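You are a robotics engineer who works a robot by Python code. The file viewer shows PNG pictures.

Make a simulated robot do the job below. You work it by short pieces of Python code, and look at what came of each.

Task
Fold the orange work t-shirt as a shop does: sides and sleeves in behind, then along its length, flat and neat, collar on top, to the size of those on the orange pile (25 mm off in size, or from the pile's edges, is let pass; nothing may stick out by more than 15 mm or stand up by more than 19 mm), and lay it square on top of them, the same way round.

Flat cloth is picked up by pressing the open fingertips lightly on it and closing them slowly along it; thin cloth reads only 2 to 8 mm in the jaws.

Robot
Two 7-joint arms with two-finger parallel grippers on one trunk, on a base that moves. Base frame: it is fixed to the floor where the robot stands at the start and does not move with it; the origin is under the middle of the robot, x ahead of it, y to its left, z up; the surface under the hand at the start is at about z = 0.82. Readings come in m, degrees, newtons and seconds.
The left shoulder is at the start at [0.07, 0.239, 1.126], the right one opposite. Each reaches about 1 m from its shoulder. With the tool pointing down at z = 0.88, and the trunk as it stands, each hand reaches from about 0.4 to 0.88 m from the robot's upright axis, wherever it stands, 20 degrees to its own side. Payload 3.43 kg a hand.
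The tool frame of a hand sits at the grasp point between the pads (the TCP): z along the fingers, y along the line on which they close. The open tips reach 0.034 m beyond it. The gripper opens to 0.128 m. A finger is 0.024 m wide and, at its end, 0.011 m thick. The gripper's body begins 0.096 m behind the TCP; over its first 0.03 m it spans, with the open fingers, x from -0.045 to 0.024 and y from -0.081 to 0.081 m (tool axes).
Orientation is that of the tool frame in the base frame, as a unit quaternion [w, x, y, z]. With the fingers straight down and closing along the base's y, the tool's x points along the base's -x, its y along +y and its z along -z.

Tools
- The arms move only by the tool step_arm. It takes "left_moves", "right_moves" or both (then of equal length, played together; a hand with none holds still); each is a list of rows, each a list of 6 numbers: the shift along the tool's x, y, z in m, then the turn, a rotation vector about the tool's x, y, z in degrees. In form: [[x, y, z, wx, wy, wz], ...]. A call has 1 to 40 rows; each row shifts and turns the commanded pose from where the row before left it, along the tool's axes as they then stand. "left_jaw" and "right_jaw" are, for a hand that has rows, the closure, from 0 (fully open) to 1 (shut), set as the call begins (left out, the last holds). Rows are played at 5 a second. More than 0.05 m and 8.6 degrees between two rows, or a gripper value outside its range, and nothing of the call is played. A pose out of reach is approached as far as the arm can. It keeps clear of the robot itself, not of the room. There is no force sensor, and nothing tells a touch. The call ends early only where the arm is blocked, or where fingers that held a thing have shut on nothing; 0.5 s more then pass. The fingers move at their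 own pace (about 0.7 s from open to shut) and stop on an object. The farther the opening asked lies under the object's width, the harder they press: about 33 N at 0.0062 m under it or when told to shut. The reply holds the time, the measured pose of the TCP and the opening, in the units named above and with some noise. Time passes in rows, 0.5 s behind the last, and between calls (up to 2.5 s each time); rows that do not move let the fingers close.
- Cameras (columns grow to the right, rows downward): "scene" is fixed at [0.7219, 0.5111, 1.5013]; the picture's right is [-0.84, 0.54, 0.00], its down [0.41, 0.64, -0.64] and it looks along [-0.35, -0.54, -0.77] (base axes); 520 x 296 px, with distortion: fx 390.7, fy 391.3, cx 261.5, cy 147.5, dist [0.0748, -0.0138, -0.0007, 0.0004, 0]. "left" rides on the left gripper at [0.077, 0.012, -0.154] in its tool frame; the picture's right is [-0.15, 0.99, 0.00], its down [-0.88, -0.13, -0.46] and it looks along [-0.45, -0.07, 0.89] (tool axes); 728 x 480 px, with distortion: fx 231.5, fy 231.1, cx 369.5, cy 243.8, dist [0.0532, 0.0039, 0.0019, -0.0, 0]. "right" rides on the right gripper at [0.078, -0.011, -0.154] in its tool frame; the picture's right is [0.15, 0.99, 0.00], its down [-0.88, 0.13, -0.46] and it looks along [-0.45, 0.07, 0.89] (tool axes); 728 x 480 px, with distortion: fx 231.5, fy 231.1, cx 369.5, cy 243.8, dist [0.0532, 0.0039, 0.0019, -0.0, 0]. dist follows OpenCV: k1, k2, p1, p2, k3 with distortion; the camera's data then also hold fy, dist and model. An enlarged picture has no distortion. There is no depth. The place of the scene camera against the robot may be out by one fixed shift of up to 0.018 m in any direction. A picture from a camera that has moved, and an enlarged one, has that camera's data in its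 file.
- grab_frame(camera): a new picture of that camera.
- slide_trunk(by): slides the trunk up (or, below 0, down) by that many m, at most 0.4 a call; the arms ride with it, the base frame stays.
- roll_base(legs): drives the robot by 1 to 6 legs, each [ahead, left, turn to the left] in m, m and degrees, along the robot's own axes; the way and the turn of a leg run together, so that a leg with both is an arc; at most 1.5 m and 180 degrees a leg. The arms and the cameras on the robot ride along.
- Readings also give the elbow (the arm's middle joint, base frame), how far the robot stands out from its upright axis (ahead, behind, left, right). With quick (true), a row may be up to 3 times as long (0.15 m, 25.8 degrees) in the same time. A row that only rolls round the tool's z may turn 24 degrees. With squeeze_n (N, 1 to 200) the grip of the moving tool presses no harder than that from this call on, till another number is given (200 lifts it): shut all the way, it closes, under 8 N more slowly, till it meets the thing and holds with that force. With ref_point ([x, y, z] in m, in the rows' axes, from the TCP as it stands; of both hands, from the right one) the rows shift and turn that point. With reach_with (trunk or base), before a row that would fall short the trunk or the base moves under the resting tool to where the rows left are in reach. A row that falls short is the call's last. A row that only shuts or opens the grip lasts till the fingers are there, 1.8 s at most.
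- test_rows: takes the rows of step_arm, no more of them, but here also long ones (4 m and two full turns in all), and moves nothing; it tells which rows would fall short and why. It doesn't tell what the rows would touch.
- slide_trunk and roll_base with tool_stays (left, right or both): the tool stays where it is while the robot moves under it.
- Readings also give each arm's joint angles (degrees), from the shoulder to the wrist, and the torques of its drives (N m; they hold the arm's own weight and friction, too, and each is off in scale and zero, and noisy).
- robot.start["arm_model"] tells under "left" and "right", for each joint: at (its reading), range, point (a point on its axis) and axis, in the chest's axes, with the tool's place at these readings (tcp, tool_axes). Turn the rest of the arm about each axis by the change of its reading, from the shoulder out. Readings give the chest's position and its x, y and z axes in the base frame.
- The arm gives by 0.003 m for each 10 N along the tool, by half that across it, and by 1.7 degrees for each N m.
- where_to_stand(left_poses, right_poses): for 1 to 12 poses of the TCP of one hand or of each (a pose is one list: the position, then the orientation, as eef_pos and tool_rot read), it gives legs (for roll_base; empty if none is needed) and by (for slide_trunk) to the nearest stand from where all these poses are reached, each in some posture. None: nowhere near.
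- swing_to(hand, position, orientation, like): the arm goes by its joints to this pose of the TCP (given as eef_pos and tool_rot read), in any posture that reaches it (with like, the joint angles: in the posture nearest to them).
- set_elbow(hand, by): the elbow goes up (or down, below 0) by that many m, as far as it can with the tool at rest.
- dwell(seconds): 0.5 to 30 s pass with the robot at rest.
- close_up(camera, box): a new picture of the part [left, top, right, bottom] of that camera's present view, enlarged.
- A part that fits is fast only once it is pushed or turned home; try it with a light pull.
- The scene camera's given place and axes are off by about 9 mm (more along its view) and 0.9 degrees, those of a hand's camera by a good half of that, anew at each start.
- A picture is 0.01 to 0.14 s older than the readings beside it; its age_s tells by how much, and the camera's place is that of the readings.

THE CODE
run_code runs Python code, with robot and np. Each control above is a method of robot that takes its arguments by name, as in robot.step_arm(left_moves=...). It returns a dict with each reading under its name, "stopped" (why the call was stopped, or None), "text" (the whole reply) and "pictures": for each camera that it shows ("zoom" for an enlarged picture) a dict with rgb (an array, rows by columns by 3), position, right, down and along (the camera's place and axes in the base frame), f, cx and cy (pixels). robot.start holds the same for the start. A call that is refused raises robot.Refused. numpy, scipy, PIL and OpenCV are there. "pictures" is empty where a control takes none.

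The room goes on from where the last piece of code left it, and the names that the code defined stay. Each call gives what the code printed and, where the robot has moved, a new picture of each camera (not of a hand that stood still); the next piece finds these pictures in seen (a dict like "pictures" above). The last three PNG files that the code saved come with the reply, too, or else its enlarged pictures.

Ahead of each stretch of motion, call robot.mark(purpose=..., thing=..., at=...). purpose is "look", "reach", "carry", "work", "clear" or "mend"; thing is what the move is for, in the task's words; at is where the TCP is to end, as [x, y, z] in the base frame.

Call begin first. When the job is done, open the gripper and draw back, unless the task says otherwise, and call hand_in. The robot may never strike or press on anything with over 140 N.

Request:
begin()

```text
The code runs in /workdir/runs/start0.
time_s: 0.0
left_eef_pos: [0.4576, 0.3893, 1.0627]
left_tool_rot: [0.0, -0.001, 1.0, 0.0]
left_width: 0.1279
left_joint angles: [-19.6, 124.6, 27.6, 120.0, 120.2, -77.6, 41.0]
left_joint torques: [10.77, 20.96, 7.6, -5.05, 0.26, 0.03, 0.18]
left_elbow: [0.183, 0.584, 1.357]
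right_eef_pos: [0.6323, 0.0162, 1.0893]
right_tool_rot: [-0.001, 0.001, 1.0, 0.001]
right_width: 0.1279
right_joint angles: [110.8, 9.9, -91.4, 76.2, -70.7, 96.7, -112.8]
right_joint torques: [28.1, 2.35, 6.65, -3.26, 0.1, 0.01, 0.38]
right_elbow: [0.47, -0.281, 1.277]
trunk travel left (down, up): [-0.606, 0.334]
robot x, y, heading: [0.0013, 0.0011, -0.2]
stands out: [0.68, 0.3, 0.67, 0.35]
chest position: [0.0043, 0.0018, 1.1255]
chest axes: [[1.0, 0.0, -0.0038], [0.0, 1.0, -0.0016], [0.0038, 0.0016, 1.0]]
at 0 s; pictures: scene, right, left
```

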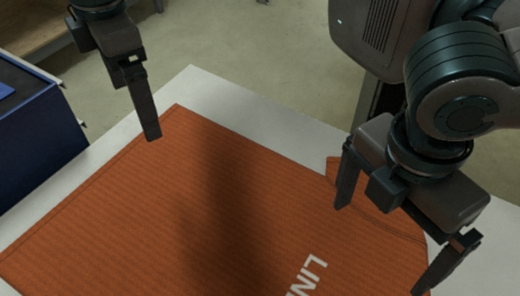

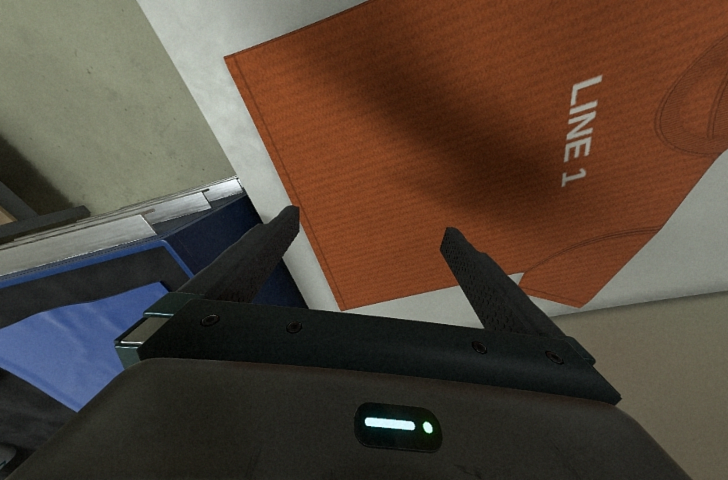

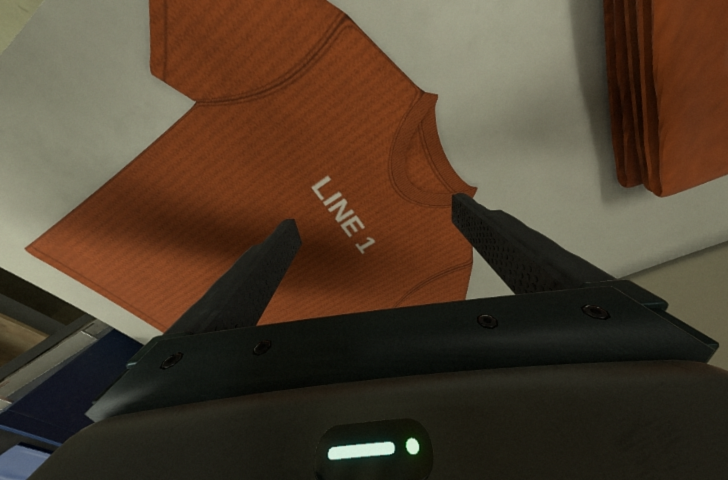

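```python
import numpy as np, cv2, json
from PIL import Image
print(robot.start.keys())
for k,v in robot.start['pictures'].items():
    print(k,{a:(b if a!='rgb' else b.shape) for a,b in v.items()})
print(robot.start['arm_model'])
print(robot.start['text'])
```

```text
dict_keys(['stopped', 'text', 'time_s', 'left_eef_pos', 'left_tool_rot', 'left_width', 'left_joint angles', 'left_joint torques', 'left_elbow', 'right_eef_pos', 'right_tool_rot', 'right_width', 'right_joint angles', 'right_joint torques', 'right_elbow', 'trunk travel left (down, up)', 'robot x, y, heading', 'stands out', 'chest position', 'chest axes', 'pictures', 'arm_model'])
scene {'position': array([0.7219, 0.5111, 1.5013]), 'right': array([-0.8415,  0.5402,  0.    ]), 'down': array([ 0.4134,  0.6439, -0.6438]), 'along': array([-0.3478, -0.5418, -0.7652]), 'f': 390.7, 'cx': 261.5, 'cy': 147.5, 'fy': 391.3, 'dist': array([ 0.0748, -0.0138, -0.0007,  0.0004,  0.    ]), 'model': 'radial', 'age_s': 0.076, 'rgb': (296, 520, 3)}
right {'position': array([0.5556, 0.0037, 1.2423]), 'right': array([-1.456e-01,  9.894e-01,  4.000e-04]), 'down': array([0.8815, 0.1294, 0.4541]), 'along': array([ 0.4493,  0.0665, -0.8909]), 'f': 231.5, 'cx': 369.5, 'cy': 243.8, 'fy': 231.1, 'dist': array([ 0.0532,  0.0039,  0.0019, -0.    ,  0.    ]), 'model': 'radial', 'age_s': 0.023, 'rgb': (480, 728, 3)}
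left {'position': array([0.3805, 0.3996, 1.2162]), 'right': array([ 0.1451,  0.9894, -0.002 ]), 'down': array([ 0.881 , -0.1283,  0.4555]), 'along': array([ 0.4504, -0.0679, -0.8903]), 'f': 231.5, 'cx': 369.5, 'cy': 243.8, 'fy': 231.1, 'dist': array([ 0.0532,  0.0039,  0.0019, -0.    ,  0.    ]), 'model': 'radial', 'age_s': 0.034, 'rgb': (480, 728, 3)}
{'left': {'at': [-19.58, 124.58, 27.59, 119.98, 120.22, -77.55, 40.97], 'range': [[-66.0, 170.0], [-23.0, 147.0], [-147.0, 147.0], [2.0, 144.0], [-164.0, 164.0], [-115.0, 115.0], [-172.0, 172.0]], 'point': [[0.0657, 0.1615, 0.0009], [0.0657, 0.2377, 0.001], [0.0899, 0.3434, 0.07], [0.1778, 0.5814, 0.2331], [0.2785, 0.5316, 0.2266], [0.4478, 0.3854, 0.1782], [0.4482, 0.3855, 0.1232]], 'axis': [[0.0, -1.0, -0.0016], [0.9435, 0.0005, -0.3315], [-0.1881, -0.8225, -0.5368], [0.1951, 0.5044, -0.8412], [-0.7397, 0.6388, 0.2115], [-0.6547, -0.7559, -0.0067], [-0.0075, -0.0023, 1.0]], 'slides': [False, False, False, False, False, False, False], 'tcp': [0.4495, 0.3859, -0.0578], 'tool_axes': [[-1.0, -0.0013, -0.0075], [-0.0013, 1.0, 0.0023], [0.0075, 0.0023, -1.0]]}, 'right': {'at': [110.76, 9.91, -91.4, 76.16, -70.67, 96.72, -112.77], 'range': [[-66.0, 170.0], [-23.0, 147.0], [-147.0, 147.0], [2.0, 144.0], [-164.0, 164.0], [-115.0, 115.0], [-172.0, 172.0]], 'point': [[0.0657, -0.1651, 0.0004], [0.0657, -0.2412, 0.0002], [0.184, -0.2634, 0.0455], [0.4653, -0.283, 0.1525], [0.5345, -0.1977, 0.1766], [0.6225, 0.0117, 0.2049], [0.6229, 0.012, 0.1499]], 'axis': [[0.0, -1.0, -0.0016], [0.358, 0.0015, -0.9337], [0.9198, -0.1727, 0.3524], [-0.3539, 0.0226, 0.935], [0.3845, 0.9148, 0.1235], [-0.9217, 0.3879, -0.0042], [0.0064, 0.0043, -1.0]], 'slides': [False, False, False, False, False, False, False], 'tcp': [0.624, 0.0128, -0.0311], 'tool_axes':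 [[-1.0, 0.0009, -0.0063], [0.0009, 1.0, 0.0043], [0.0064, 0.0043, -1.0]]}}
time_s: 0.0
left_eef_pos: [0.4576, 0.3893, 1.0627]
left_tool_rot: [0.0, -0.001, 1.0, 0.0]
left_width: 0.1279
left_joint angles: [-19.6, 124.6, 27.6, 120.0, 120.2, -77.6, 41.0]
left_joint torques: [10.77, 20.96, 7.6, -5.05, 0.26, 0.03, 0.18]
left_elbow: [0.183, 0.584, 1.357]
right_eef_pos: [0.6323, 0.0162, 1.0893]
right_tool_rot: [-0.001, 0.001, 1.0, 0.001]
right_width: 0.1279
right_joint angles: [110.8, 9.9, -91.4, 76.2, -70.7, 96.7, -112.8]
right_joint torques: [28.1, 2.35, 6.65, -3.26, 0.1, 0.01, 0.38]
right_elbow: [0.47, -0.281, 1.277]
trunk travel left (down, up): [-0.606, 0.334]
robot x, y, heading: [0.0013, 0.0011, -0.2]
stands out: [0.68, 0.3, 0.67, 0.35]
chest position: [0.0043, 0.0018, 1.1255]
chest axes: [[1.0, 0.0, -0.0038], [0.0, 1.0, -0.0016], [0.0038, 0.0016, 1.0]]
at 0 s; pictures: none, as the robot has not moved
```

```python
from scipy.spatial.transform import Rotation as Rot
def proj(cam,P):
    P=np.asarray(P,float); d=P-np.asarray(cam['position'])
    x=d@np.asarray(cam['right']); y=d@np.asarray(cam['down']); z=d@np.asarray(cam['along'])
    z=np.where(z>1e-3,z,np.nan)
    x=x/z;y=y/z
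    if cam.get('dist') is not None:
        k1,k2,p1,p2,k3=cam['dist']; r2=x*x+y*y
        rad=1+k1*r2+k2*r2**2+k3*r2**3
        rad=np.where(r2>6,np.nan,rad)
        x,y=x*rad+2*p1*x*y+p2*(r2+2*x*x), y*rad+p1*(r2+2*y*y)+2*p2*x*y
    return np.stack([cam['cx']+cam['f']*x,cam['cy']+cam.get('fy',cam['f'])*y],-1)
def ray(cam,uv):
    uv=np.asarray(uv,float).reshape(-1,1,2)
    K=np.array([[cam['f'],0,cam['cx']],[0,cam.get('fy',cam['f']),cam['cy']],[0,0,1]])
    D=np.asarray(cam['dist'],float) if cam.get('dist') is not None else np.zeros(5)
    n=cv2.undistortPointsIter(uv,K,D,None,None,(cv2.TERM_CRITERIA_COUNT|cv2.TERM_CRITERIA_EPS,100,1e-9)).reshape(-1,2)
    return n[:,:1]*cam['right']+n[:,1:]*cam['down']+cam['along']
def bp(cam,uv,z=0.82):
    r=ray(cam,uv); t=(z-cam['position'][2])/r[:,2]
    return cam['position']+r*t[:,None]
def tri(obs):
    A=np.zeros((3,3));b=np.zeros(3);rs=[]
    for cam,uv in obs:
        r=ray(cam,uv)[0];r/=np.linalg.norm(r);M=np.eye(3)-np.outer(r,r);A+=M;b+=M@cam['position'];rs.append((M,cam['position']))
    p=np.linalg.solve(A,b);return p,[np.linalg.norm(M@(p-c)) for M,c in rs]
def top(cam,z=0.82,xr=(0.15,1.15),yr=(-0.45,1.05),res=0.0015,grid=0.1):
    xs=np.arange(xr[1],xr[0],-res);ys=np.arange(yr[1],yr[0],-res)
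    Y,X=np.meshgrid(ys,xs);P=np.stack([X,Y,np.full_like(X,z)],-1)
    uv=np.nan_to_num(proj(cam,P),nan=-10).astype(np.float32)
    im=cv2.remap(cam['rgb'],uv[...,0],uv[...,1],cv2.INTER_CUBIC)
    im=np.ascontiguousarray(im)
    if grid:
        ov=im.copy()
        for x in np.arange(np.ceil(xr[0]/grid)*grid,xr[1],grid):
            r=int(round((xr[1]-x)/res));cv2.line(ov,(0,r),(im.shape[1],r),(0,255,255),1);cv2.putText(im,'%.2f'%x,(2,r-2),0,0.4,(255,255,0),1);cv2.putText(ov,'%.2f'%x,(2,r-2),0,0.4,(255,255,0),1)
        for y in np.arange(np.ceil(yr[0]/grid)*grid,yr[1],grid):
            c=int(round((yr[1]-y)/res));cv2.line(ov,(c,0),(c,im.shape[0]),(0,255,255),1);cv2.putText(im,'%.2f'%y,(c+2,12),0,0.4,(255,255,0),1);cv2.putText(ov,'%.2f'%y,(c+2,12),0,0.4,(255,255,0),1)
        im=cv2.addWeighted(im,0.7,ov,0.3,0)
    return im
def save(im,n): Image.fromarray(im).save(n)
S0=robot.start['pictures']
for k in S0: save(top(S0[k]),f'top_{k}.png')
```

```text
at 0 s; pictures: top_scene.png, top_right.png, top_left.png
```

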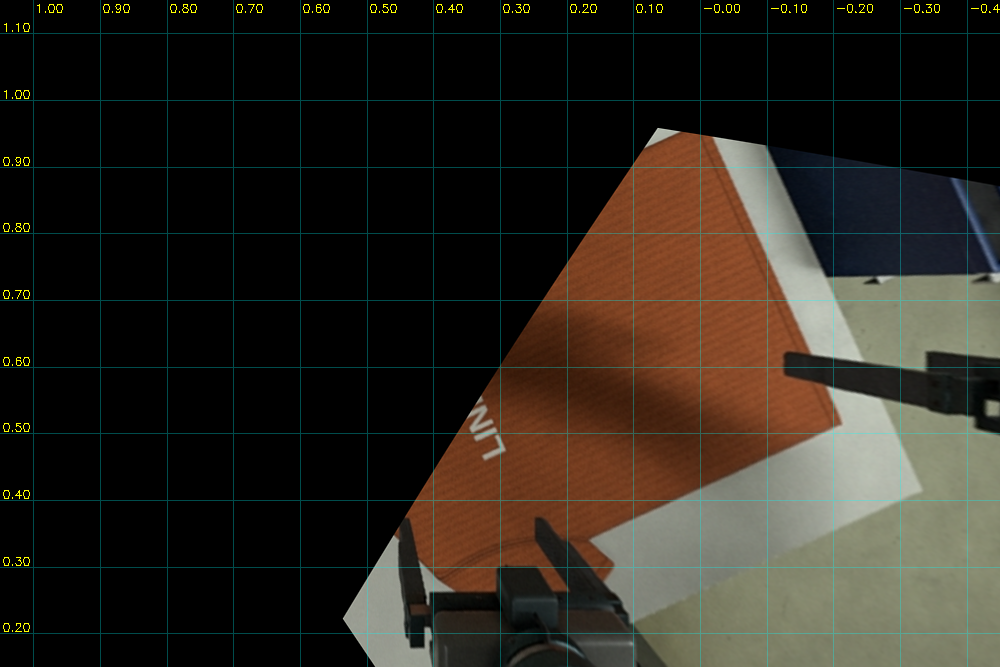

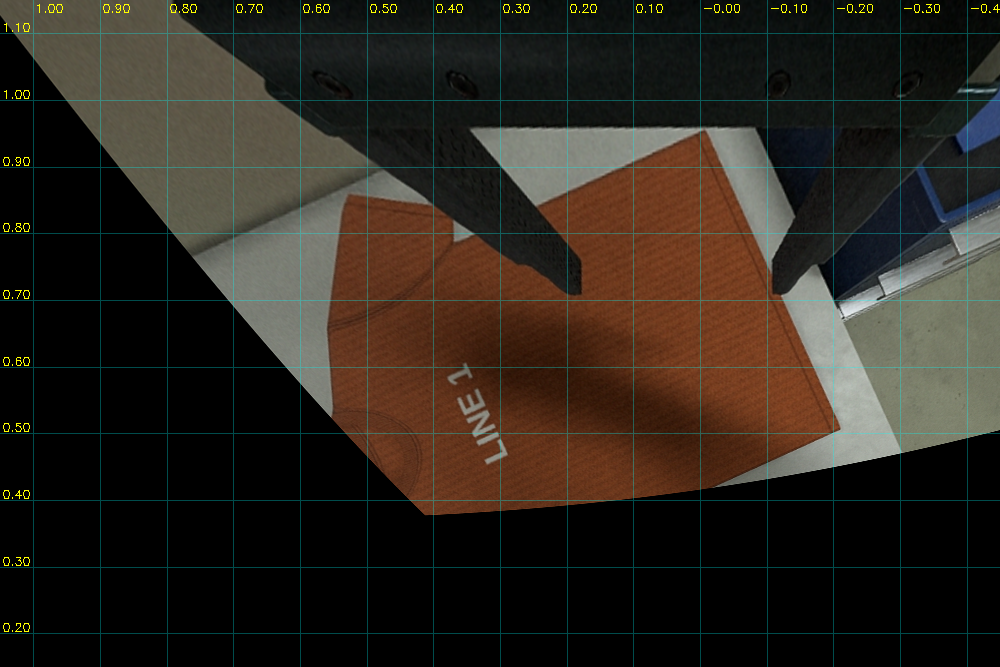

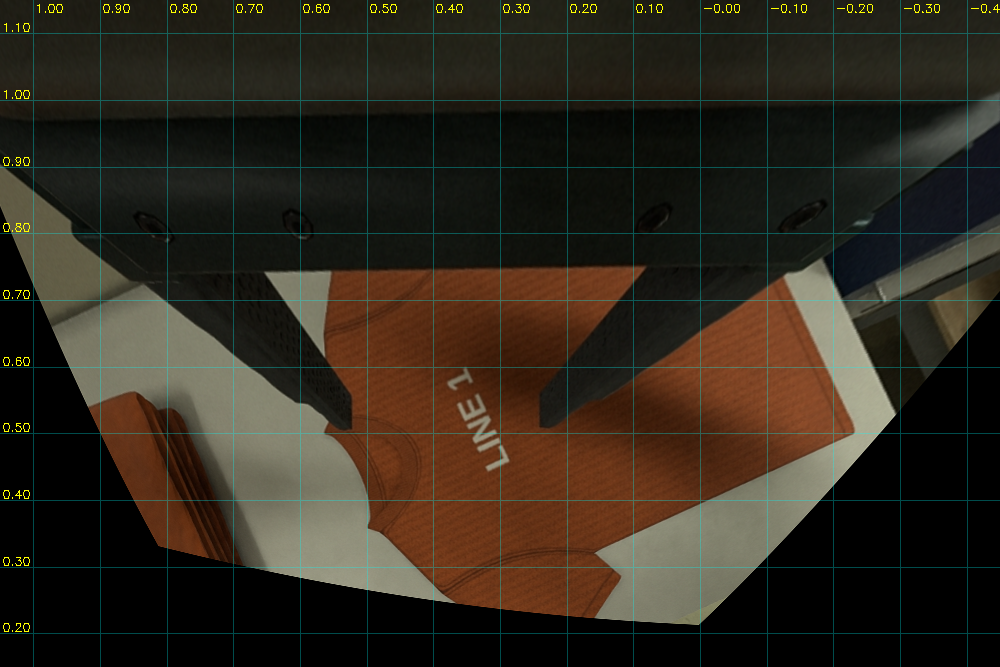

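```python
r=robot.close_up(camera='left',box=[360,70,520,230]); print(r['text']); save(r['pictures']['zoom']['rgb'],'z1.png')
r=robot.close_up(camera='left',box=[540,0,728,220]); save(r['pictures']['zoom']['rgb'],'z2.png')
r=robot.close_up(camera='right',box=[560,0,728,200]); save(r['pictures']['zoom']['rgb'],'z3.png')
print({a:(b if a!='rgb' else b.shape) for a,b in r['pictures']['zoom'].items()})
```

```text
3.07 times; it has an f, cx and cy of its own
{'position': array([0.5556, 0.0037, 1.2423]), 'right': array([-1.456e-01,  9.894e-01,  4.000e-04]), 'down': array([0.8815, 0.1294, 0.4541]), 'along': array([ 0.4493,  0.0665, -0.8909]), 'f': 598.0, 'cx': -185.9, 'cy': 582.2, 'age_s': 0.023, 'rgb': (479, 728, 3)}
at 0 s; pictures: z1.png, z2.png, z3.png
```

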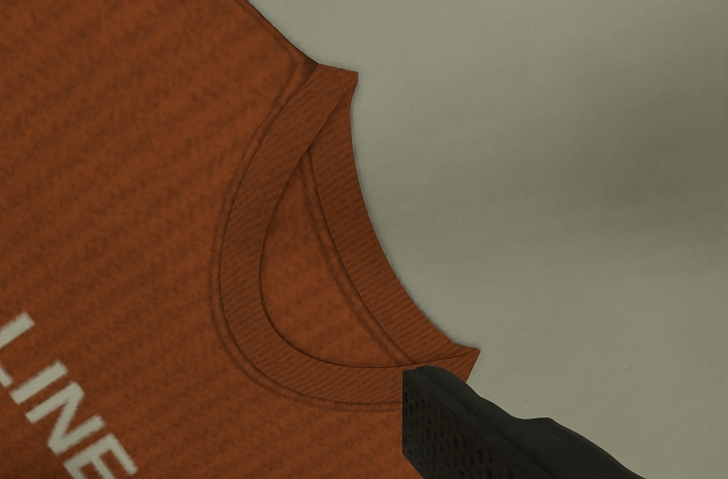

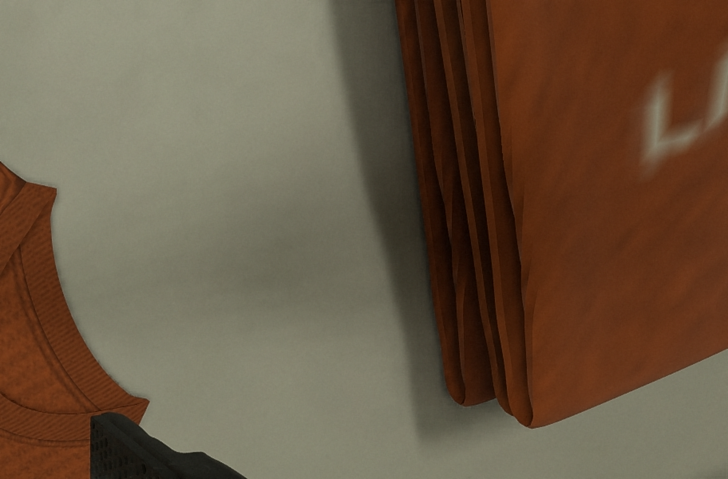

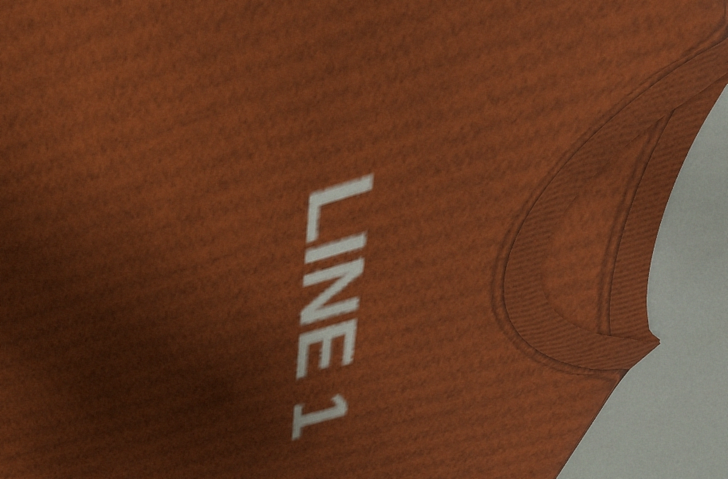

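```python
r=robot.close_up(camera='left',box=[130,40,230,120]); save(r['pictures']['zoom']['rgb'],'z1.png')
r=robot.close_up(camera='right',box=[500,230,640,320]); save(r['pictures']['zoom']['rgb'],'z2.png')
r=robot.close_up(camera='scene',box=[130,50,260,150]); save(r['pictures']['zoom']['rgb'],'z3.png')
```

```text
at 0 s; pictures: z1.png, z2.png, z3.png
```

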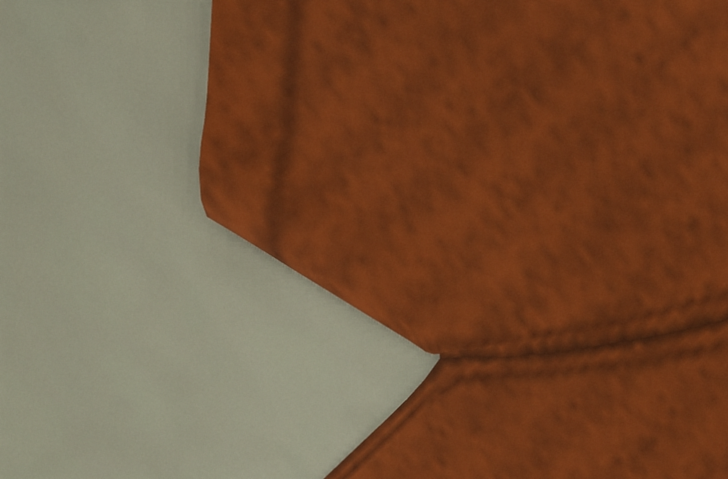

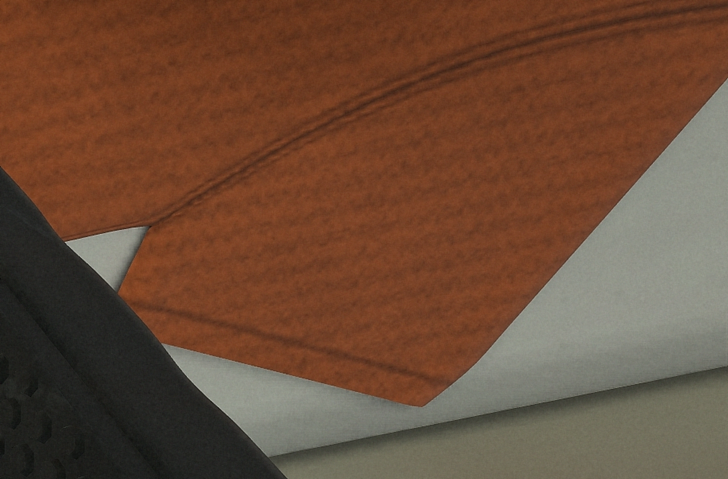

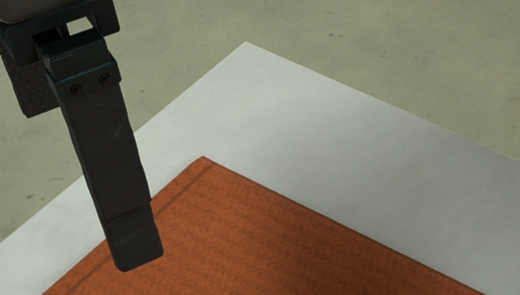

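```python
r=robot.close_up(camera='left',box=[390,80,470,140]); save(r['pictures']['zoom']['rgb'],'z1.png')
r=robot.close_up(camera='left',box=[600,120,700,210]); save(r['pictures']['zoom']['rgb'],'z2.png')
r=robot.close_up(camera='scene',box=[240,0,520,220]); save(r['pictures']['zoom']['rgb'],'z3.png')
```

```text
at 0 s; pictures: z1.png, z2.png, z3.png
```

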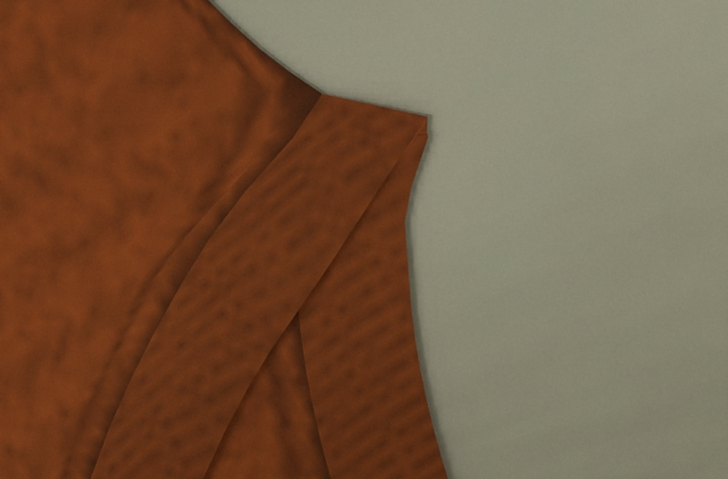

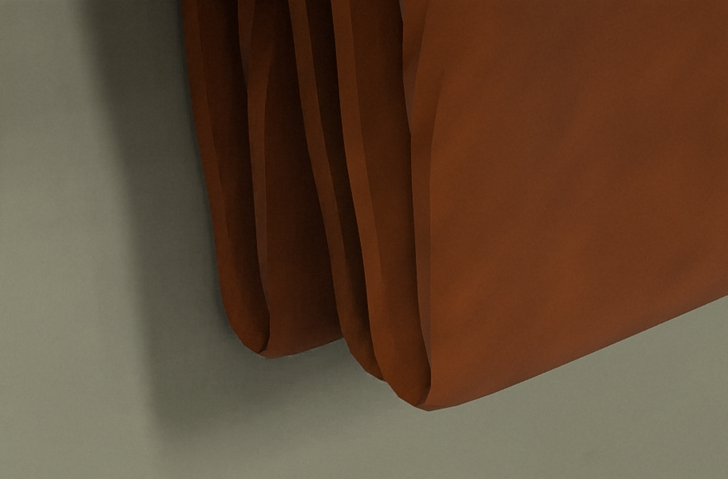

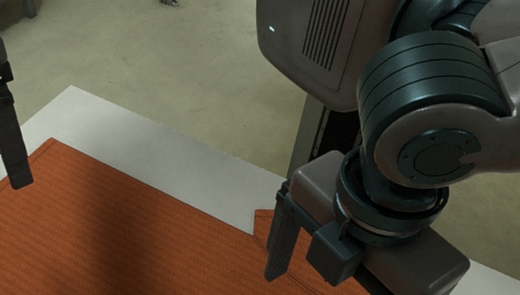

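```python
from scipy.spatial.transform import Slerp
TH=np.radians(24.3)
def RT(): return Rot.from_euler('z',TH)
def T2B(p): return RT().apply(np.asarray(p,float))
def B2T(p): return RT().inv().apply(np.asarray(p,float))
def q2R(q): return Rot.from_quat([q[1],q[2],q[3],q[0]])
def R2q(R): q=R.as_quat(); return [float(q[3]),float(q[0]),float(q[1]),float(q[2])]
R0=q2R([0,0,1,0])
def ori(yaw,tx=0,ty=0):
    # yaw in table frame (0: camera on robot side, closing along Y'); tx,ty: lean about table X', Y'
    return RT()*Rot.from_rotvec(np.radians([tx,ty,0]))*Rot.from_euler('z',yaw,degrees=True)*R0
last=dict(robot.start)
CMD={h:(np.array(last[h+'_eef_pos']),q2R(last[h+'_tool_rot'])) for h in('left','right')}
def sync(h=None):
    for k in ([h] if h else ['left','right']): CMD[k]=(np.array(last[k+'_eef_pos']),q2R(last[k+'_tool_rot']))
def rows_from(start,poses):
    p,R=start;rows=[]
    for q,Q in poses:
        rows.append([float(v) for v in np.r_[R.inv().apply(q-p),np.degrees((R.inv()*Q).as_rotvec())]]);p,R=q,Q
    return rows
def line(a,b,n,ease=True):
    out=[]
    for i in range(1,n+1):
        s=i/n
        if ease: s=0.5*s+0.5*(3*s*s-2*s**3)
        out.append((a[0]+(b[0]-a[0])*s, a[1]*Rot.from_rotvec((a[1].inv()*b[1]).as_rotvec()*s)))
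    return out
def nrows(a,b,v=0.045,w=8.0):
    return int(max(1,np.ceil(1.25*max(np.linalg.norm(b[0]-a[0])/v,np.degrees((a[1].inv()*b[1]).magnitude())/w))))
def P(x,y,z,yaw,tx=0,ty=0): return (T2B([x,y,z]),ori(yaw,tx,ty))
def pose7(p): return [float(v) for v in p[0]]+R2q(p[1])
LOG=[]
def show(r):
    for h in('left','right'):
        p=B2T(r[h+'_eef_pos']);e=np.array(r[h+'_eef_pos'])-CMD[h][0]
        print(h,'T',np.round(p,4),'err',np.round(B2T(e),4),'ang',round(np.degrees((q2R(r[h+'_tool_rot']).inv()*CMD[h][1]).magnitude()),2),'w',r[h+'_width'],'q',r[h+'_joint angles'],'tau',r[h+'_joint torques'],'elb',r[h+'_elbow'])
    print('t',r['time_s'],'stopped',r['stopped'],'chest',r['chest position'],'base',r['robot x, y, heading'])
def play(L=None,Rr=None,lj=None,rj=None,quiet=False,**kw):
    global last
    a={}
    if L: a['left_moves']=rows_from(CMD['left'],L)
    if Rr: a['right_moves']=rows_from(CMD['right'],Rr)
    if lj is not None: a['left_jaw']=lj
    if rj is not None: a['right_jaw']=rj
    r=robot.step_arm(**a,**kw); last=r; LOG.append(r)
    if L: CMD['left']=L[-1]
    if Rr: CMD['right']=Rr[-1]
    if not quiet or r['stopped']: show(r)
    if r['stopped']: print(r['text'])
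    return r
def test(L=None,Rr=None,sl=None,sr=None):
    a={}
    if L: a['left_moves']=rows_from(CMD['left'],L)
    if Rr: a['right_moves']=rows_from(CMD['right'],Rr)
    print(robot.test_rows(**a)['text'])
Ls=[P(.65,.55,1.18,-90),P(.495,.26,.86,-90),P(.765,.26,1.13,-90),P(.47,.26,.86,-90,0,-40),P(.745,.26,.86,-90),P(.495,.26,1.11,-90),P(.76,.26,.86,-90,0,40)]
Rs=[P(.55,-.39,1.1,-90),P(.495,-.38,.86,-90),P(.765,-.38,1.13,-90),P(.47,-.38,.86,-90,0,-40),P(.745,-.38,.86,-90),P(.495,-.38,1.11,-90),P(.76,-.38,.86,-90,0,40)]
print([np.round(B2T(p[1].apply([0,0,1])),2) for p in Ls])
print(robot.where_to_stand(left_poses=[pose7(p) for p in Ls],right_poses=[pose7(p) for p in Rs])['text'])
test(Ls,Rs)
```

```text
[array([ 0.,  0., -1.]), array([ 0.,  0., -1.]), array([ 0.,  0., -1.]), array([ 0.64,  0.  , -0.77]), array([ 0.,  0., -1.]), array([ 0.,  0., -1.]), array([-0.64, -0.  , -0.77])]
legs: None
by: None
left hand would fall short: row 4, 5 (row 4: joint 4 at its end (1 is at the shoulder); short by 0.135 m and 14.0 degrees; another posture of the arm reaches the last pose; with reach_with the robot looks for a place from which the rows are in reach)
right hand would fall short: row 3, 4, 5, 7 (row 3: the arm is stretched; short by 0.089 m and 0.0 degrees; no clear posture reaches the last pose from here; it does with the base 0.3 m ahead and 0.0 to the left; with reach_with the robot looks for a place from which the rows are in reach)
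at 0 s; pictures: scene
```

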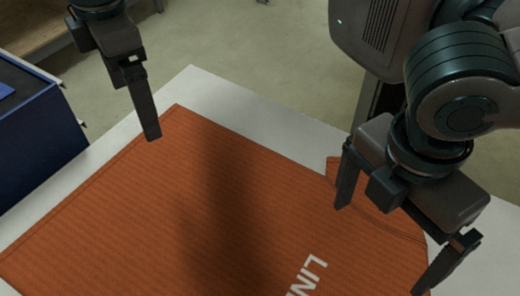

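```python
robot.mark(purpose='reach',thing='orange work t-shirt',at=[float(v) for v in T2B([0.4576,0.389,1.063])])
last=robot.roll_base(legs=[[0,0,24.5]]); LOG.append(last); sync(); show(last); print(last['text'])
S1=last['pictures']; print(S1.keys())
def topT(cam,z=0.82,xr=(0.15,1.10),yr=(-0.55,0.95),res=0.0015,grid=0.1):
    c=dict(cam)
    for k in('position','right','down','along'): c[k]=B2T(cam[k])
    return top(c,z,xr,yr,res,grid)
def bpT(cam,uv,z=0.82): return B2T(bp(cam,uv,z))
for k in ('left','right'):
    if k in S1: save(topT(S1[k]),f'top_{k}.png')
```

```text
left T [0.4563 0.3912 1.0624] err [0. 0. 0.] ang 0.0 w 0.1279 q [-19.6, 124.6, 27.6, 120.0, 120.3, -77.5, 40.9] tau [10.37, 22.67, 8.05, -4.48, 0.22, 0.17, 0.25] elb [-0.075, 0.607, 1.357]
right T [0.6322 0.0184 1.0894] err [0. 0. 0.] ang 0.0 w 0.1279 q [110.7, 9.9, -91.5, 76.0, -70.7, 96.9, -112.9] tau [27.81, 4.48, 6.47, -3.58, -0.06, 0.07, 0.36] elb [0.544, -0.061, 1.277]
t 1.5 stopped None chest [0.0021, 0.0044, 1.1255] base [-0.0021, -0.0005, 24.4]
time_s: 1.5
left_eef_pos: [0.2549, 0.5443, 1.0624]
left_tool_rot: [0.001, -0.212, 0.977, -0.003]
left_width: 0.1279
left_joint angles: [-19.6, 124.6, 27.6, 120.0, 120.3, -77.5, 40.9]
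left_joint torques: [10.37, 22.67, 8.05, -4.48, 0.22, 0.17, 0.25]
left_elbow: [-0.075, 0.607, 1.357]
right_eef_pos: [0.5686, 0.2769, 1.0894]
right_tool_rot: [0.0, -0.211, 0.977, -0.002]
right_width: 0.1279
right_joint angles: [110.7, 9.9, -91.5, 76.0, -70.7, 96.9, -112.9]
right_joint torques: [27.81, 4.48, 6.47, -3.58, -0.06, 0.07, 0.36]
right_elbow: [0.544, -0.061, 1.277]
trunk travel left (down, up): [-0.606, 0.334]
robot x, y, heading: [-0.0021, -0.0005, 24.4]
stands out: [0.68, 0.3, 0.68, 0.35]
chest position: [0.0021, 0.0044, 1.1255]
chest axes: [[0.9104, 0.4136, -0.0032], [-0.4136, 0.9104, -0.0029], [0.0017, 0.004, 1.0]]
dict_keys([])
at 2 s; pictures: scene, right, left
```

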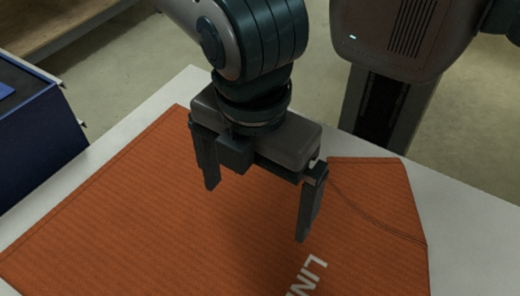

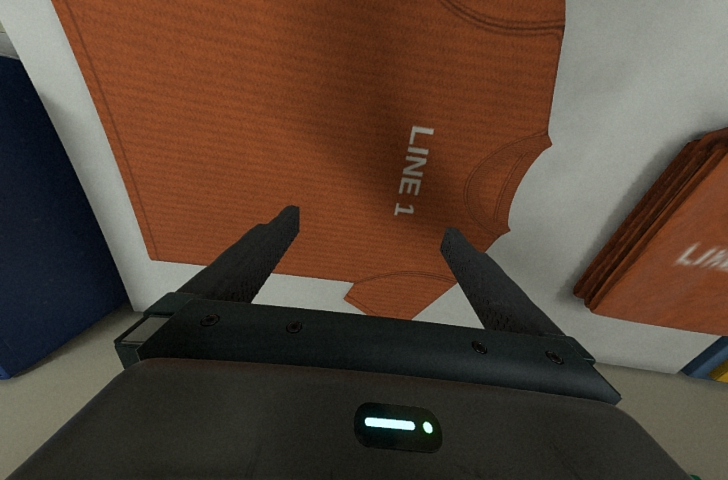

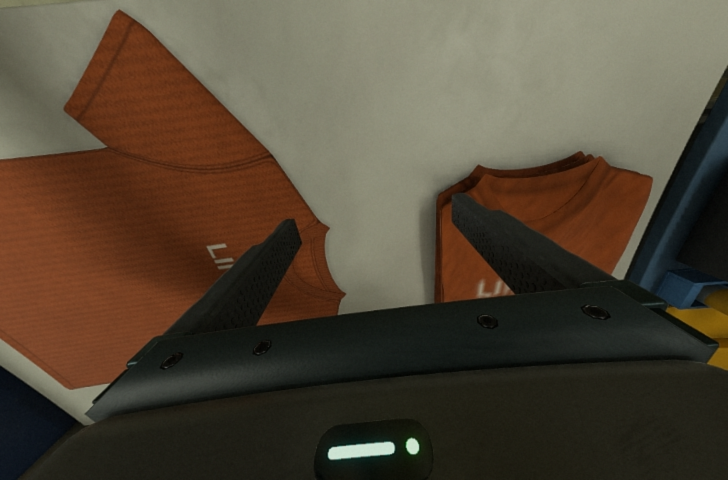

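```python
S1=dict(seen)
ZL=robot.close_up(camera='left',box=[420,120,690,320])['pictures']['zoom']; save(ZL['rgb'],'z1.png')
ZR=robot.close_up(camera='right',box=[560,110,728,345])['pictures']['zoom']; save(ZR['rgb'],'z2.png')
a=topT(S1['left'],res=0.002);b=topT(S1['right'],res=0.002)
save(np.vstack([a,b]),'z3.png')
```

```text
at 2 s; pictures: z1.png, z2.png, z3.png
```

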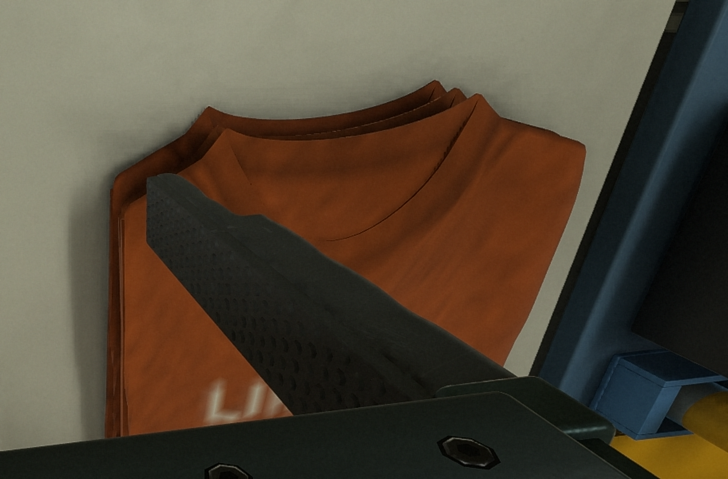

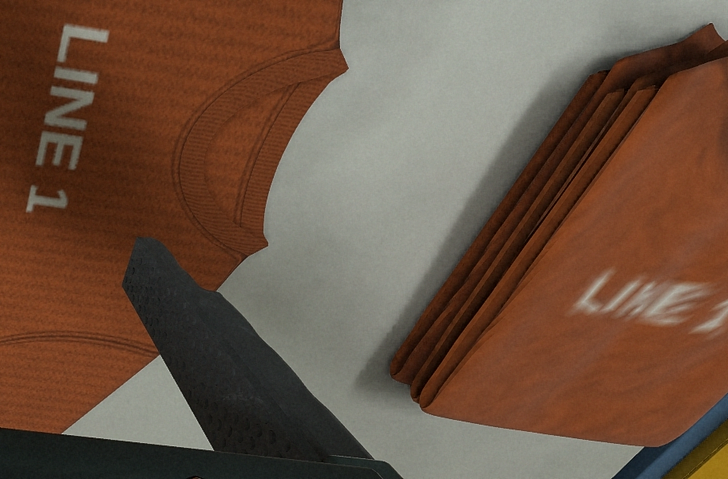

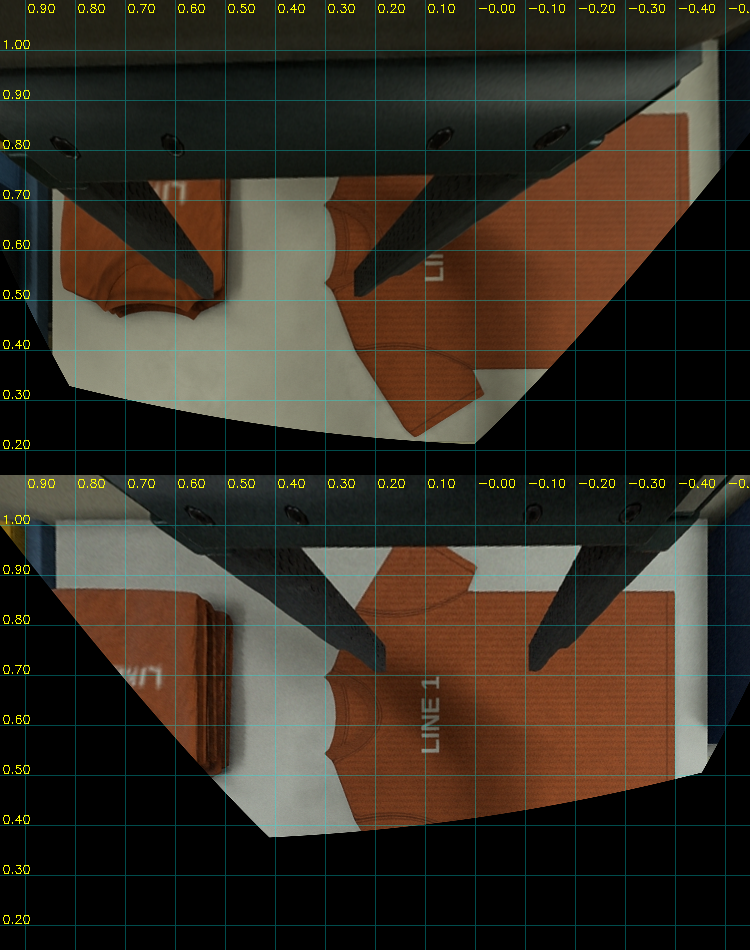

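```python
def cmT(cam):
    c=dict(cam)
    for k in('position','right','down','along'): c[k]=B2T(cam[k])
    return c
views={'L0':S0['left'],'R0':S0['right'],'S0':S0['scene'],'L1':S1['left'],'R1':S1['right'],'S1':S1['scene']}
# manual picks (pixel), refined by eye from crops
picks={
'hemN':{'L0':(25,249),'R0':(224,57),'S0':(176,103),'S1':(176,103)},
'hemF':{'R0':(342,310),'R1':(151,259),'L1':(70,388)},
'colN':{'L0':(438,94),'L1':(330,228),'R1':(552,144)},
'colF':{'L0':(477,188),'L1':(346,293),'R1':(511,230),},
'pitN':{'L0':(195,101),'L1':(107,147),'S0':(325,176)},
'pitF':{'R0':(524,272),'R1':(353,283)},
'slvNlo':{'L0':(151,73),'L1':(64,109),'S0':(327,157),'S1':(327,157)},
'slvNhi':{'L1':(120,10),'S1':(401,157)},
'slvFlo':{'R1':(344,298)},
'slvFhi':{'R0':(582,308)},
'Lcorner':{'L0':(311,188),'R0':(571,85),'S0':(326,262),'S1':(326,262),'L1':(209,262),'R1':(412,127)},
'tabNR':{'S0':(192,64),'S1':(192,64)},
}
tiles=[]
for n,d in picks.items():
    for v,uv in d.items():
        if v=='S1' and 'S0' in d: continue
        im=views[v]['rgb'];M=np.array([[8,0,80-8*uv[0]],[0,8,80-8*uv[1]]],float)
        t=cv2.warpAffine(im,M,(160,160),flags=cv2.INTER_CUBIC);t=np.clip(t*1.5,0,255).astype(np.uint8)
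        cv2.drawMarker(t,(80,80),(0,255,0),0,10,1);cv2.putText(t,n+' '+v,(2,12),0,0.45,(255,255,0),1);tiles.append(t)
while len(tiles)%7: tiles.append(np.zeros_like(tiles[0]))
save(np.vstack([np.hstack(tiles[i:i+7]) for i in range(0,len(tiles),7)]),'z1.png')
```

```text
at 2 s; pictures: z1.png
```

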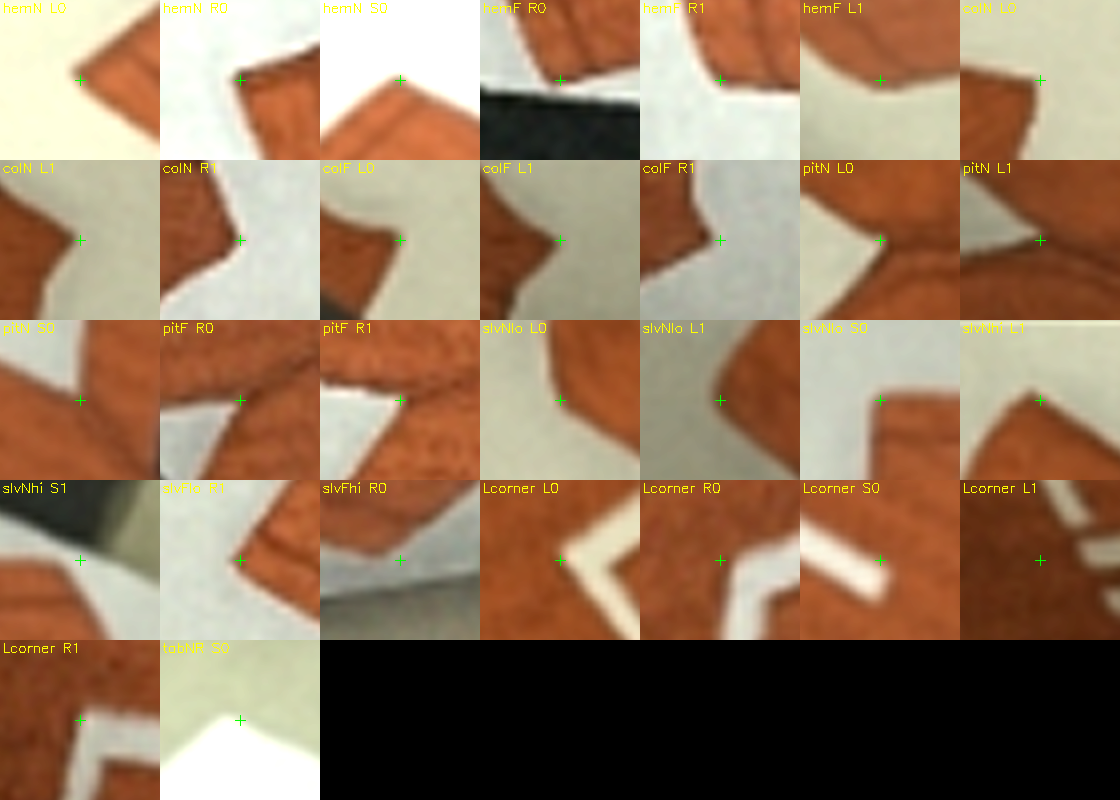

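```python
from scipy.optimize import least_squares
picks={
'hemN':{'L0':(24,248),'R0':(223.3,56.2),'S0':(176,102.5)},
'hemF':{'R0':(340.5,311),'R1':(150.3,260),'L1':(69.5,389.5)},
'colN':{'L0':(437.8,94.3),'L1':(329.5,227.7),'R1':(552.2,144.2)},
'colF':{'L0':(477.2,187.2),'L1':(346.2,293.2),'R1':(510.6,230.3)},
'pitN':{'L0':(195.3,101),'L1':(107.5,146.7),'S0':(324.7,175.3)},
'pitF':{'R0':(524,272),'R1':(353.3,282.8)},
'slvNlo':{'L0':(150.2,73),'L1':(62.8,109),'S0':(326,156)},
'slvNhi':{'L1':(119,8.6),'S1':(399,156.7)},
'slvFlo':{'R1':(343.2,298.3)},
'slvFhi':{'R0':(579.8,307.8)},
'Lcorner':{'L0':(310.8,187.2),'R0':(572.7,85.5),'R1':(412.6,125.6)},
}
hands={'L0':(robot.start,'left'),'R0':(robot.start,'right'),'L1':(LOG[0],'left'),'R1':(LOG[0],'right')}
CAL={'left':np.zeros(6),'right':np.zeros(6),'scene':np.zeros(6)}
def corr(cam,c):
    # c: shift and rotation in the camera's own axes
    A=np.stack([cam['right'],cam['down'],cam['along']],1)
    B=A@Rot.from_rotvec(c[3:]).as_matrix()
    o=dict(cam);o['position']=cam['position']+A@c[:3];o['right'],o['down'],o['along']=B.T
    return o
who=lambda v:{'L':'left','R':'right','S':'scene'}[v[0]]
names=list(picks)
def unpack(x):
    return {'left':x[:6],'right':x[6:12],'scene':x[12:18]},x[18],x[19:22],x[22:].reshape(-1,2)
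def getcam(v,cal,b):
    c=corr(cmT(views[v]),cal[who(v)])
    if v[1]=='1' and v[0]!='S':
        Rz=Rot.from_euler('z',b[2])
        for k in('position','right','down','along'): c[k]=Rz.apply(c[k])
        c['position']=c['position']+np.r_[b[:2],0]
    return c
def res(x):
    cal,z,b,pts=unpack(x);o=[]
    for n,p in zip(names,pts):
        for v,uv in picks[n].items():
            o+=list((proj(getcam(v,cal,b),np.r_[p,z])-uv)/0.6)
    for k,s in(('left',1),('right',1),('scene',2.5)):
        o+=list(cal[k][:3]/(0.003*s))+list(cal[k][3:]/np.radians(0.33*min(s,1.7)))
    o+=list(b/[0.002,0.002,0.003])+[(z-0.823)/0.01]
    return np.array(o)
p0=[bpT(views[list(picks[n])[0]],list(picks[n].values())[0])[0,:2] for n in names]
s=least_squares(res,np.r_[np.zeros(18),0.823,np.zeros(3),np.ravel(p0)])
cal,z,b,pts=unpack(s.x);C=np.linalg.inv(s.jac.T@s.jac)
print('z',z,np.sqrt(C[18,18]),'b',b,'cost',s.cost)
for k in cal: print(k,np.round(cal[k][:3],4),np.round(np.degrees(cal[k][3:]),2))
for n,p in zip(names,pts): print(n,np.round(p,4))
print(np.round(s.fun,1))
```

```text
z 0.819374512756604 0.003575284345611271 b [-2.46770020e-05  4.68768286e-04  1.24165668e-03] cost 9.150276267193414
left [0.0009 0.0013 0.0055] [-0.18  0.47  0.21]
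right [-0.0001  0.     -0.005 ] [ 0.09  0.14 -0.14]
scene [ 0.0062 -0.0032  0.0009] [ 0.09  0.16 -0.07]
hemN [ 0.3712 -0.4009]
hemF [ 0.8711 -0.3997]
colN [0.5389 0.308 ]
colF [0.694  0.3094]
pitN [0.367  0.0173]
pitF [0.8701 0.0182]
slvNlo [ 0.319 -0.005]
slvNhi [0.2343 0.1314]
slvFlo [ 9.173e-01 -1.000e-04]
slvFhi [1.0027 0.1351]
Lcorner [0.5429 0.0751]
[ 0.2 -0.3 -0.2 -0.1 -0.3  0.2  0.1  0.2 -0.2 -0.4  0.3  0.1 -0.4  0.2
 -0.2 -0.1  0.7  0.4 -0.1 -0.3 -0.5  0.8  0.5  0.   0.7  0.4 -0.4 -0.1
  0.8 -0.8 -0.3 -0.1  0.3  0.2  0.  -0.1 -0.   0.2  0.  -0.2  0.  -0.2
 -0.4  0.8  0.  -0.  -0.  -0.   0.5 -0.2 -0.5 -0.7 -0.2  0.5  0.3  0.4
  1.8 -0.6  1.4  0.6 -0.   0.  -1.7  0.3  0.4 -0.4  0.8 -0.4  0.1  0.2
  0.3 -0.1 -0.   0.2  0.4 -0.4]
at 2 s; pictures: none, as the robot has not moved
```

```python
CAL=cal
def cc(cam,k): return corr(cmT(cam),CAL[k])
zl,zr,l0=cc(ZL,'left'),cc(ZR,'right'),cc(S0['left'],'left')
print('top far R',tri([(l0,(661,197)),(zr,(424,410))]))
print('bot far R',tri([(l0,(628,187)),(zr,(395,378))]))
print('bot collar tip',tri([(zl,(209,106)),(zr,(712,23))]))
print('bot shoulder',tri([(zl,(114,178)),(zr,(595,72))]))
print('top shoulder',tri([(zl,(124,208)),(zr,(667,75))]))
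for z in(0.86,0.87,0.88):
    print(z,np.round(bp(zl,[(224,128),(479,93),(586,146),(508,362),(124,210),(128,435)],z)[:,:2],3).tolist(),np.round(bp(zr,[(424,410),(660,447),(667,75)],z)[:,:2],3).tolist())
a=top(zl,0.87,(0.40,0.90),(0.42,0.90),0.001,0.05);b=top(zr,0.87,(0.40,0.90),(0.42,0.90),0.001,0.05)
save(np.hstack([a,b]),'z1.png')
```

```text
top far R (array([0.82542077, 0.50121203, 0.86821288]), [np.float64(0.00020230189584213352), np.float64(0.00020230189584188028)])
bot far R (array([0.81817093, 0.4991201 , 0.82754007]), [np.float64(9.229557023280696e-05), np.float64(9.229557023250295e-05)])
bot collar tip (array([0.46644629, 0.56811044, 0.81851573]), [np.float64(9.774455137192738e-05), np.float64(9.774455137184294e-05)])
bot shoulder (array([0.50986285, 0.50619066, 0.81527683]), [np.float64(0.0021269605010357205), np.float64(0.002126960501035892)])
top shoulder (array([0.51098067, 0.49715454, 0.86927452]), [np.float64(0.00021714888727886354), np.float64(0.00021714888727895922)])
0.86 [[0.472, 0.561], [0.473, 0.71], [0.515, 0.785], [0.679, 0.787], [0.516, 0.5], [0.709, 0.503]] [[0.831, 0.512], [0.84, 0.788], [0.51, 0.509]]
0.87 [[0.469, 0.556], [0.47, 0.701], [0.512, 0.774], [0.67, 0.776], [0.512, 0.497], [0.699, 0.5]] [[0.824, 0.499], [0.833, 0.768], [0.511, 0.496]]
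0.88 [[0.467, 0.552], [0.468, 0.692], [0.508, 0.763], [0.662, 0.765], [0.508, 0.494], [0.69, 0.497]] [[0.817, 0.486], [0.825, 0.747], [0.512, 0.483]]
at 2 s; pictures: z1.png
```

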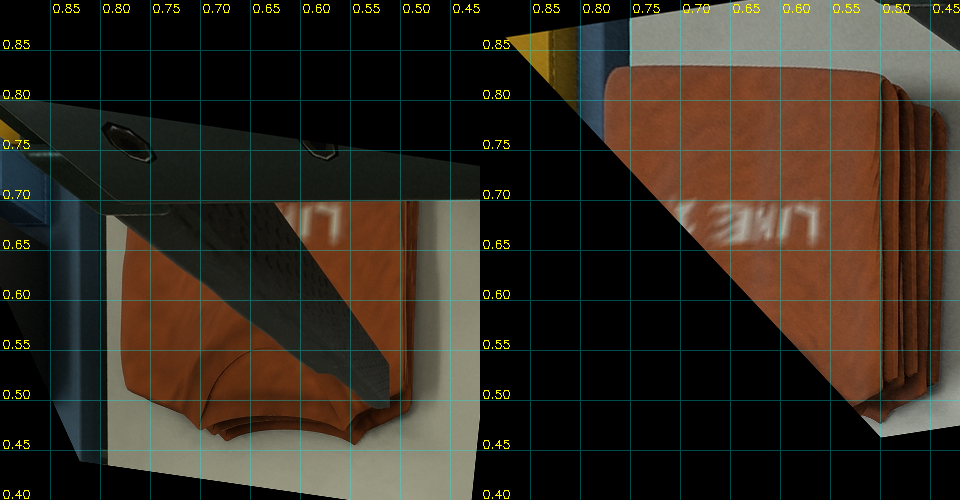

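```python
ZT=0.817; TIP=0.034
def PT(x,y,h,yaw,tx=0,ty=0):
    # pose from the fingertips' place (h above the table)
    R=ori(yaw,tx,ty); return (T2B([x,y,ZT+h])-R.apply([0,0,TIP]),R)
XN=0.4775
for ry in([-90,-180,-270],[45,90,90]):
    Rs=[PT(.58,-.12,.2,ry[0]),PT(.53,-.25,.13,ry[1]),PT(XN,-.383,.04,ry[2]),PT(XN,-.383,0,-270),PT(.62,-.39,.14,-270,0,-10),PT(.77,-.39,.27,-270,0,-20),PT(.61,-.39,.13,-270,0,-20),PT(.45,-.39,.005,-270,0,-20)]
    test(None,Rs)
Ls=[PT(XN,.245,.04,-90),PT(XN,.245,0,-90),PT(.62,.25,.14,-90,0,-10),PT(.77,.25,.27,-90,0,-20),PT(.61,.25,.13,-90,0,-20),PT(.45,.25,.005,-90,0,-20)]
test(Ls,None)
a=top(cc(S1['left'],'left'),0.819,(0.2,0.75),(-0.05,0.35),0.001,0.05);b=top(cc(S0['right'],'right'),0.819,(0.5,1.05),(-0.05,0.35),0.001,0.05)
save(np.hstack([a,b]),'z1.png')
```

```text
every row is in reach
right hand would fall short: row 2, 3, 4, 5, 6, 7, 8 (row 2: joint 6, 7 at its end (1 is at the shoulder); short by 0.084 m and 24.0 degrees; another posture of the arm reaches the last pose; with reach_with the robot looks for a place from which the rows are in reach)
left hand would fall short: row 6 (row 6: joint 4 at its end (1 is at the shoulder); short by 0.028 m and 0.0 degrees; the last pose is in reach with the trunk moved by 0.1 m; with reach_with the robot looks for a place from which the rows are in reach)
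at 2 s; pictures: scene, z1.png
```

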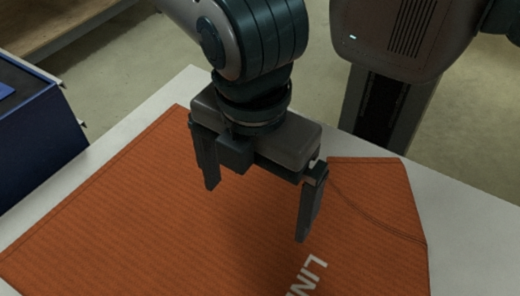

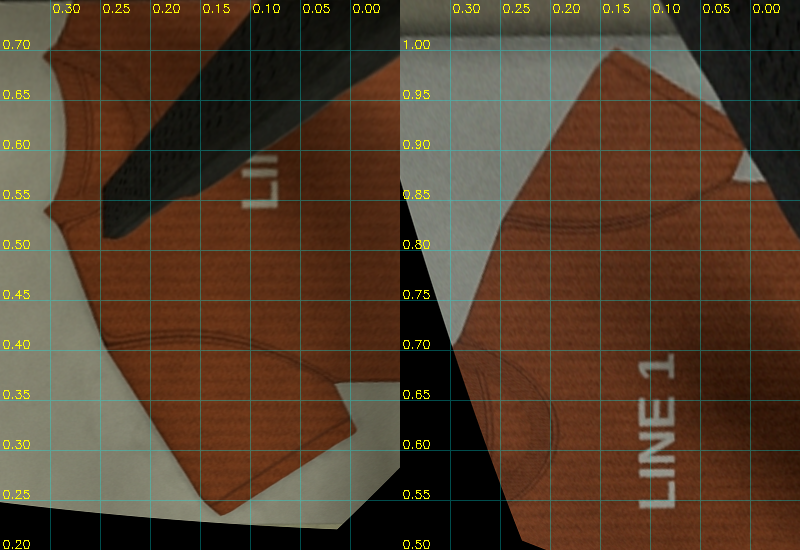

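```python
Ls=[PT(XN,.245,.04,-90),PT(XN,.245,0,-90),PT(.62,.25,.14,-90,0,-10),PT(.77,.25,.27,-90,0,-15),PT(.61,.25,.13,-90,0,-15),PT(.465,.25,.005,-90,0,-15),PT(.44,.25,.04,-90,0,0),PT(.72,.245,.04,-90),PT(.72,.245,0,-90),PT(.62,.245,.2,-90),PT(.46,.245,.255,-90),PT(.6,.245,.11,-90,0,10),PT(.70,.245,.005,-90,0,15),PT(.75,.245,.04,-90,0,0)]
Rs=[PT(.58,-.12,.2,-90),PT(.53,-.25,.13,-180),PT(XN,-.383,.04,-270),PT(XN,-.383,0,-270),PT(.62,-.39,.14,-270,0,-10),PT(.77,-.39,.27,-270,0,-15),PT(.61,-.39,.13,-270,0,-15),PT(.465,-.39,.005,-270,0,-15),PT(.44,-.39,.04,-270,0,0),PT(.72,-.383,.04,-270),PT(.72,-.383,0,-270),PT(.62,-.39,.2,-270),PT(.46,-.39,.255,-270),PT(.6,-.39,.11,-270,0,10),PT(.70,-.39,.005,-270,0,15),PT(.75,-.39,.04,-270,0,0)]
test(Ls,None);test(None,Rs)
```

```text
left hand would fall short: row 4, 8, 9, 10, 13, 14 (row 4: joint 1, 2 at its end (1 is at the shoulder); short by 0.026 m and 0.0 degrees; another posture of the arm reaches the last pose; with reach_with the robot looks for a place from which the rows are in reach)
every row is in reach
at 2 s; pictures: scene
```

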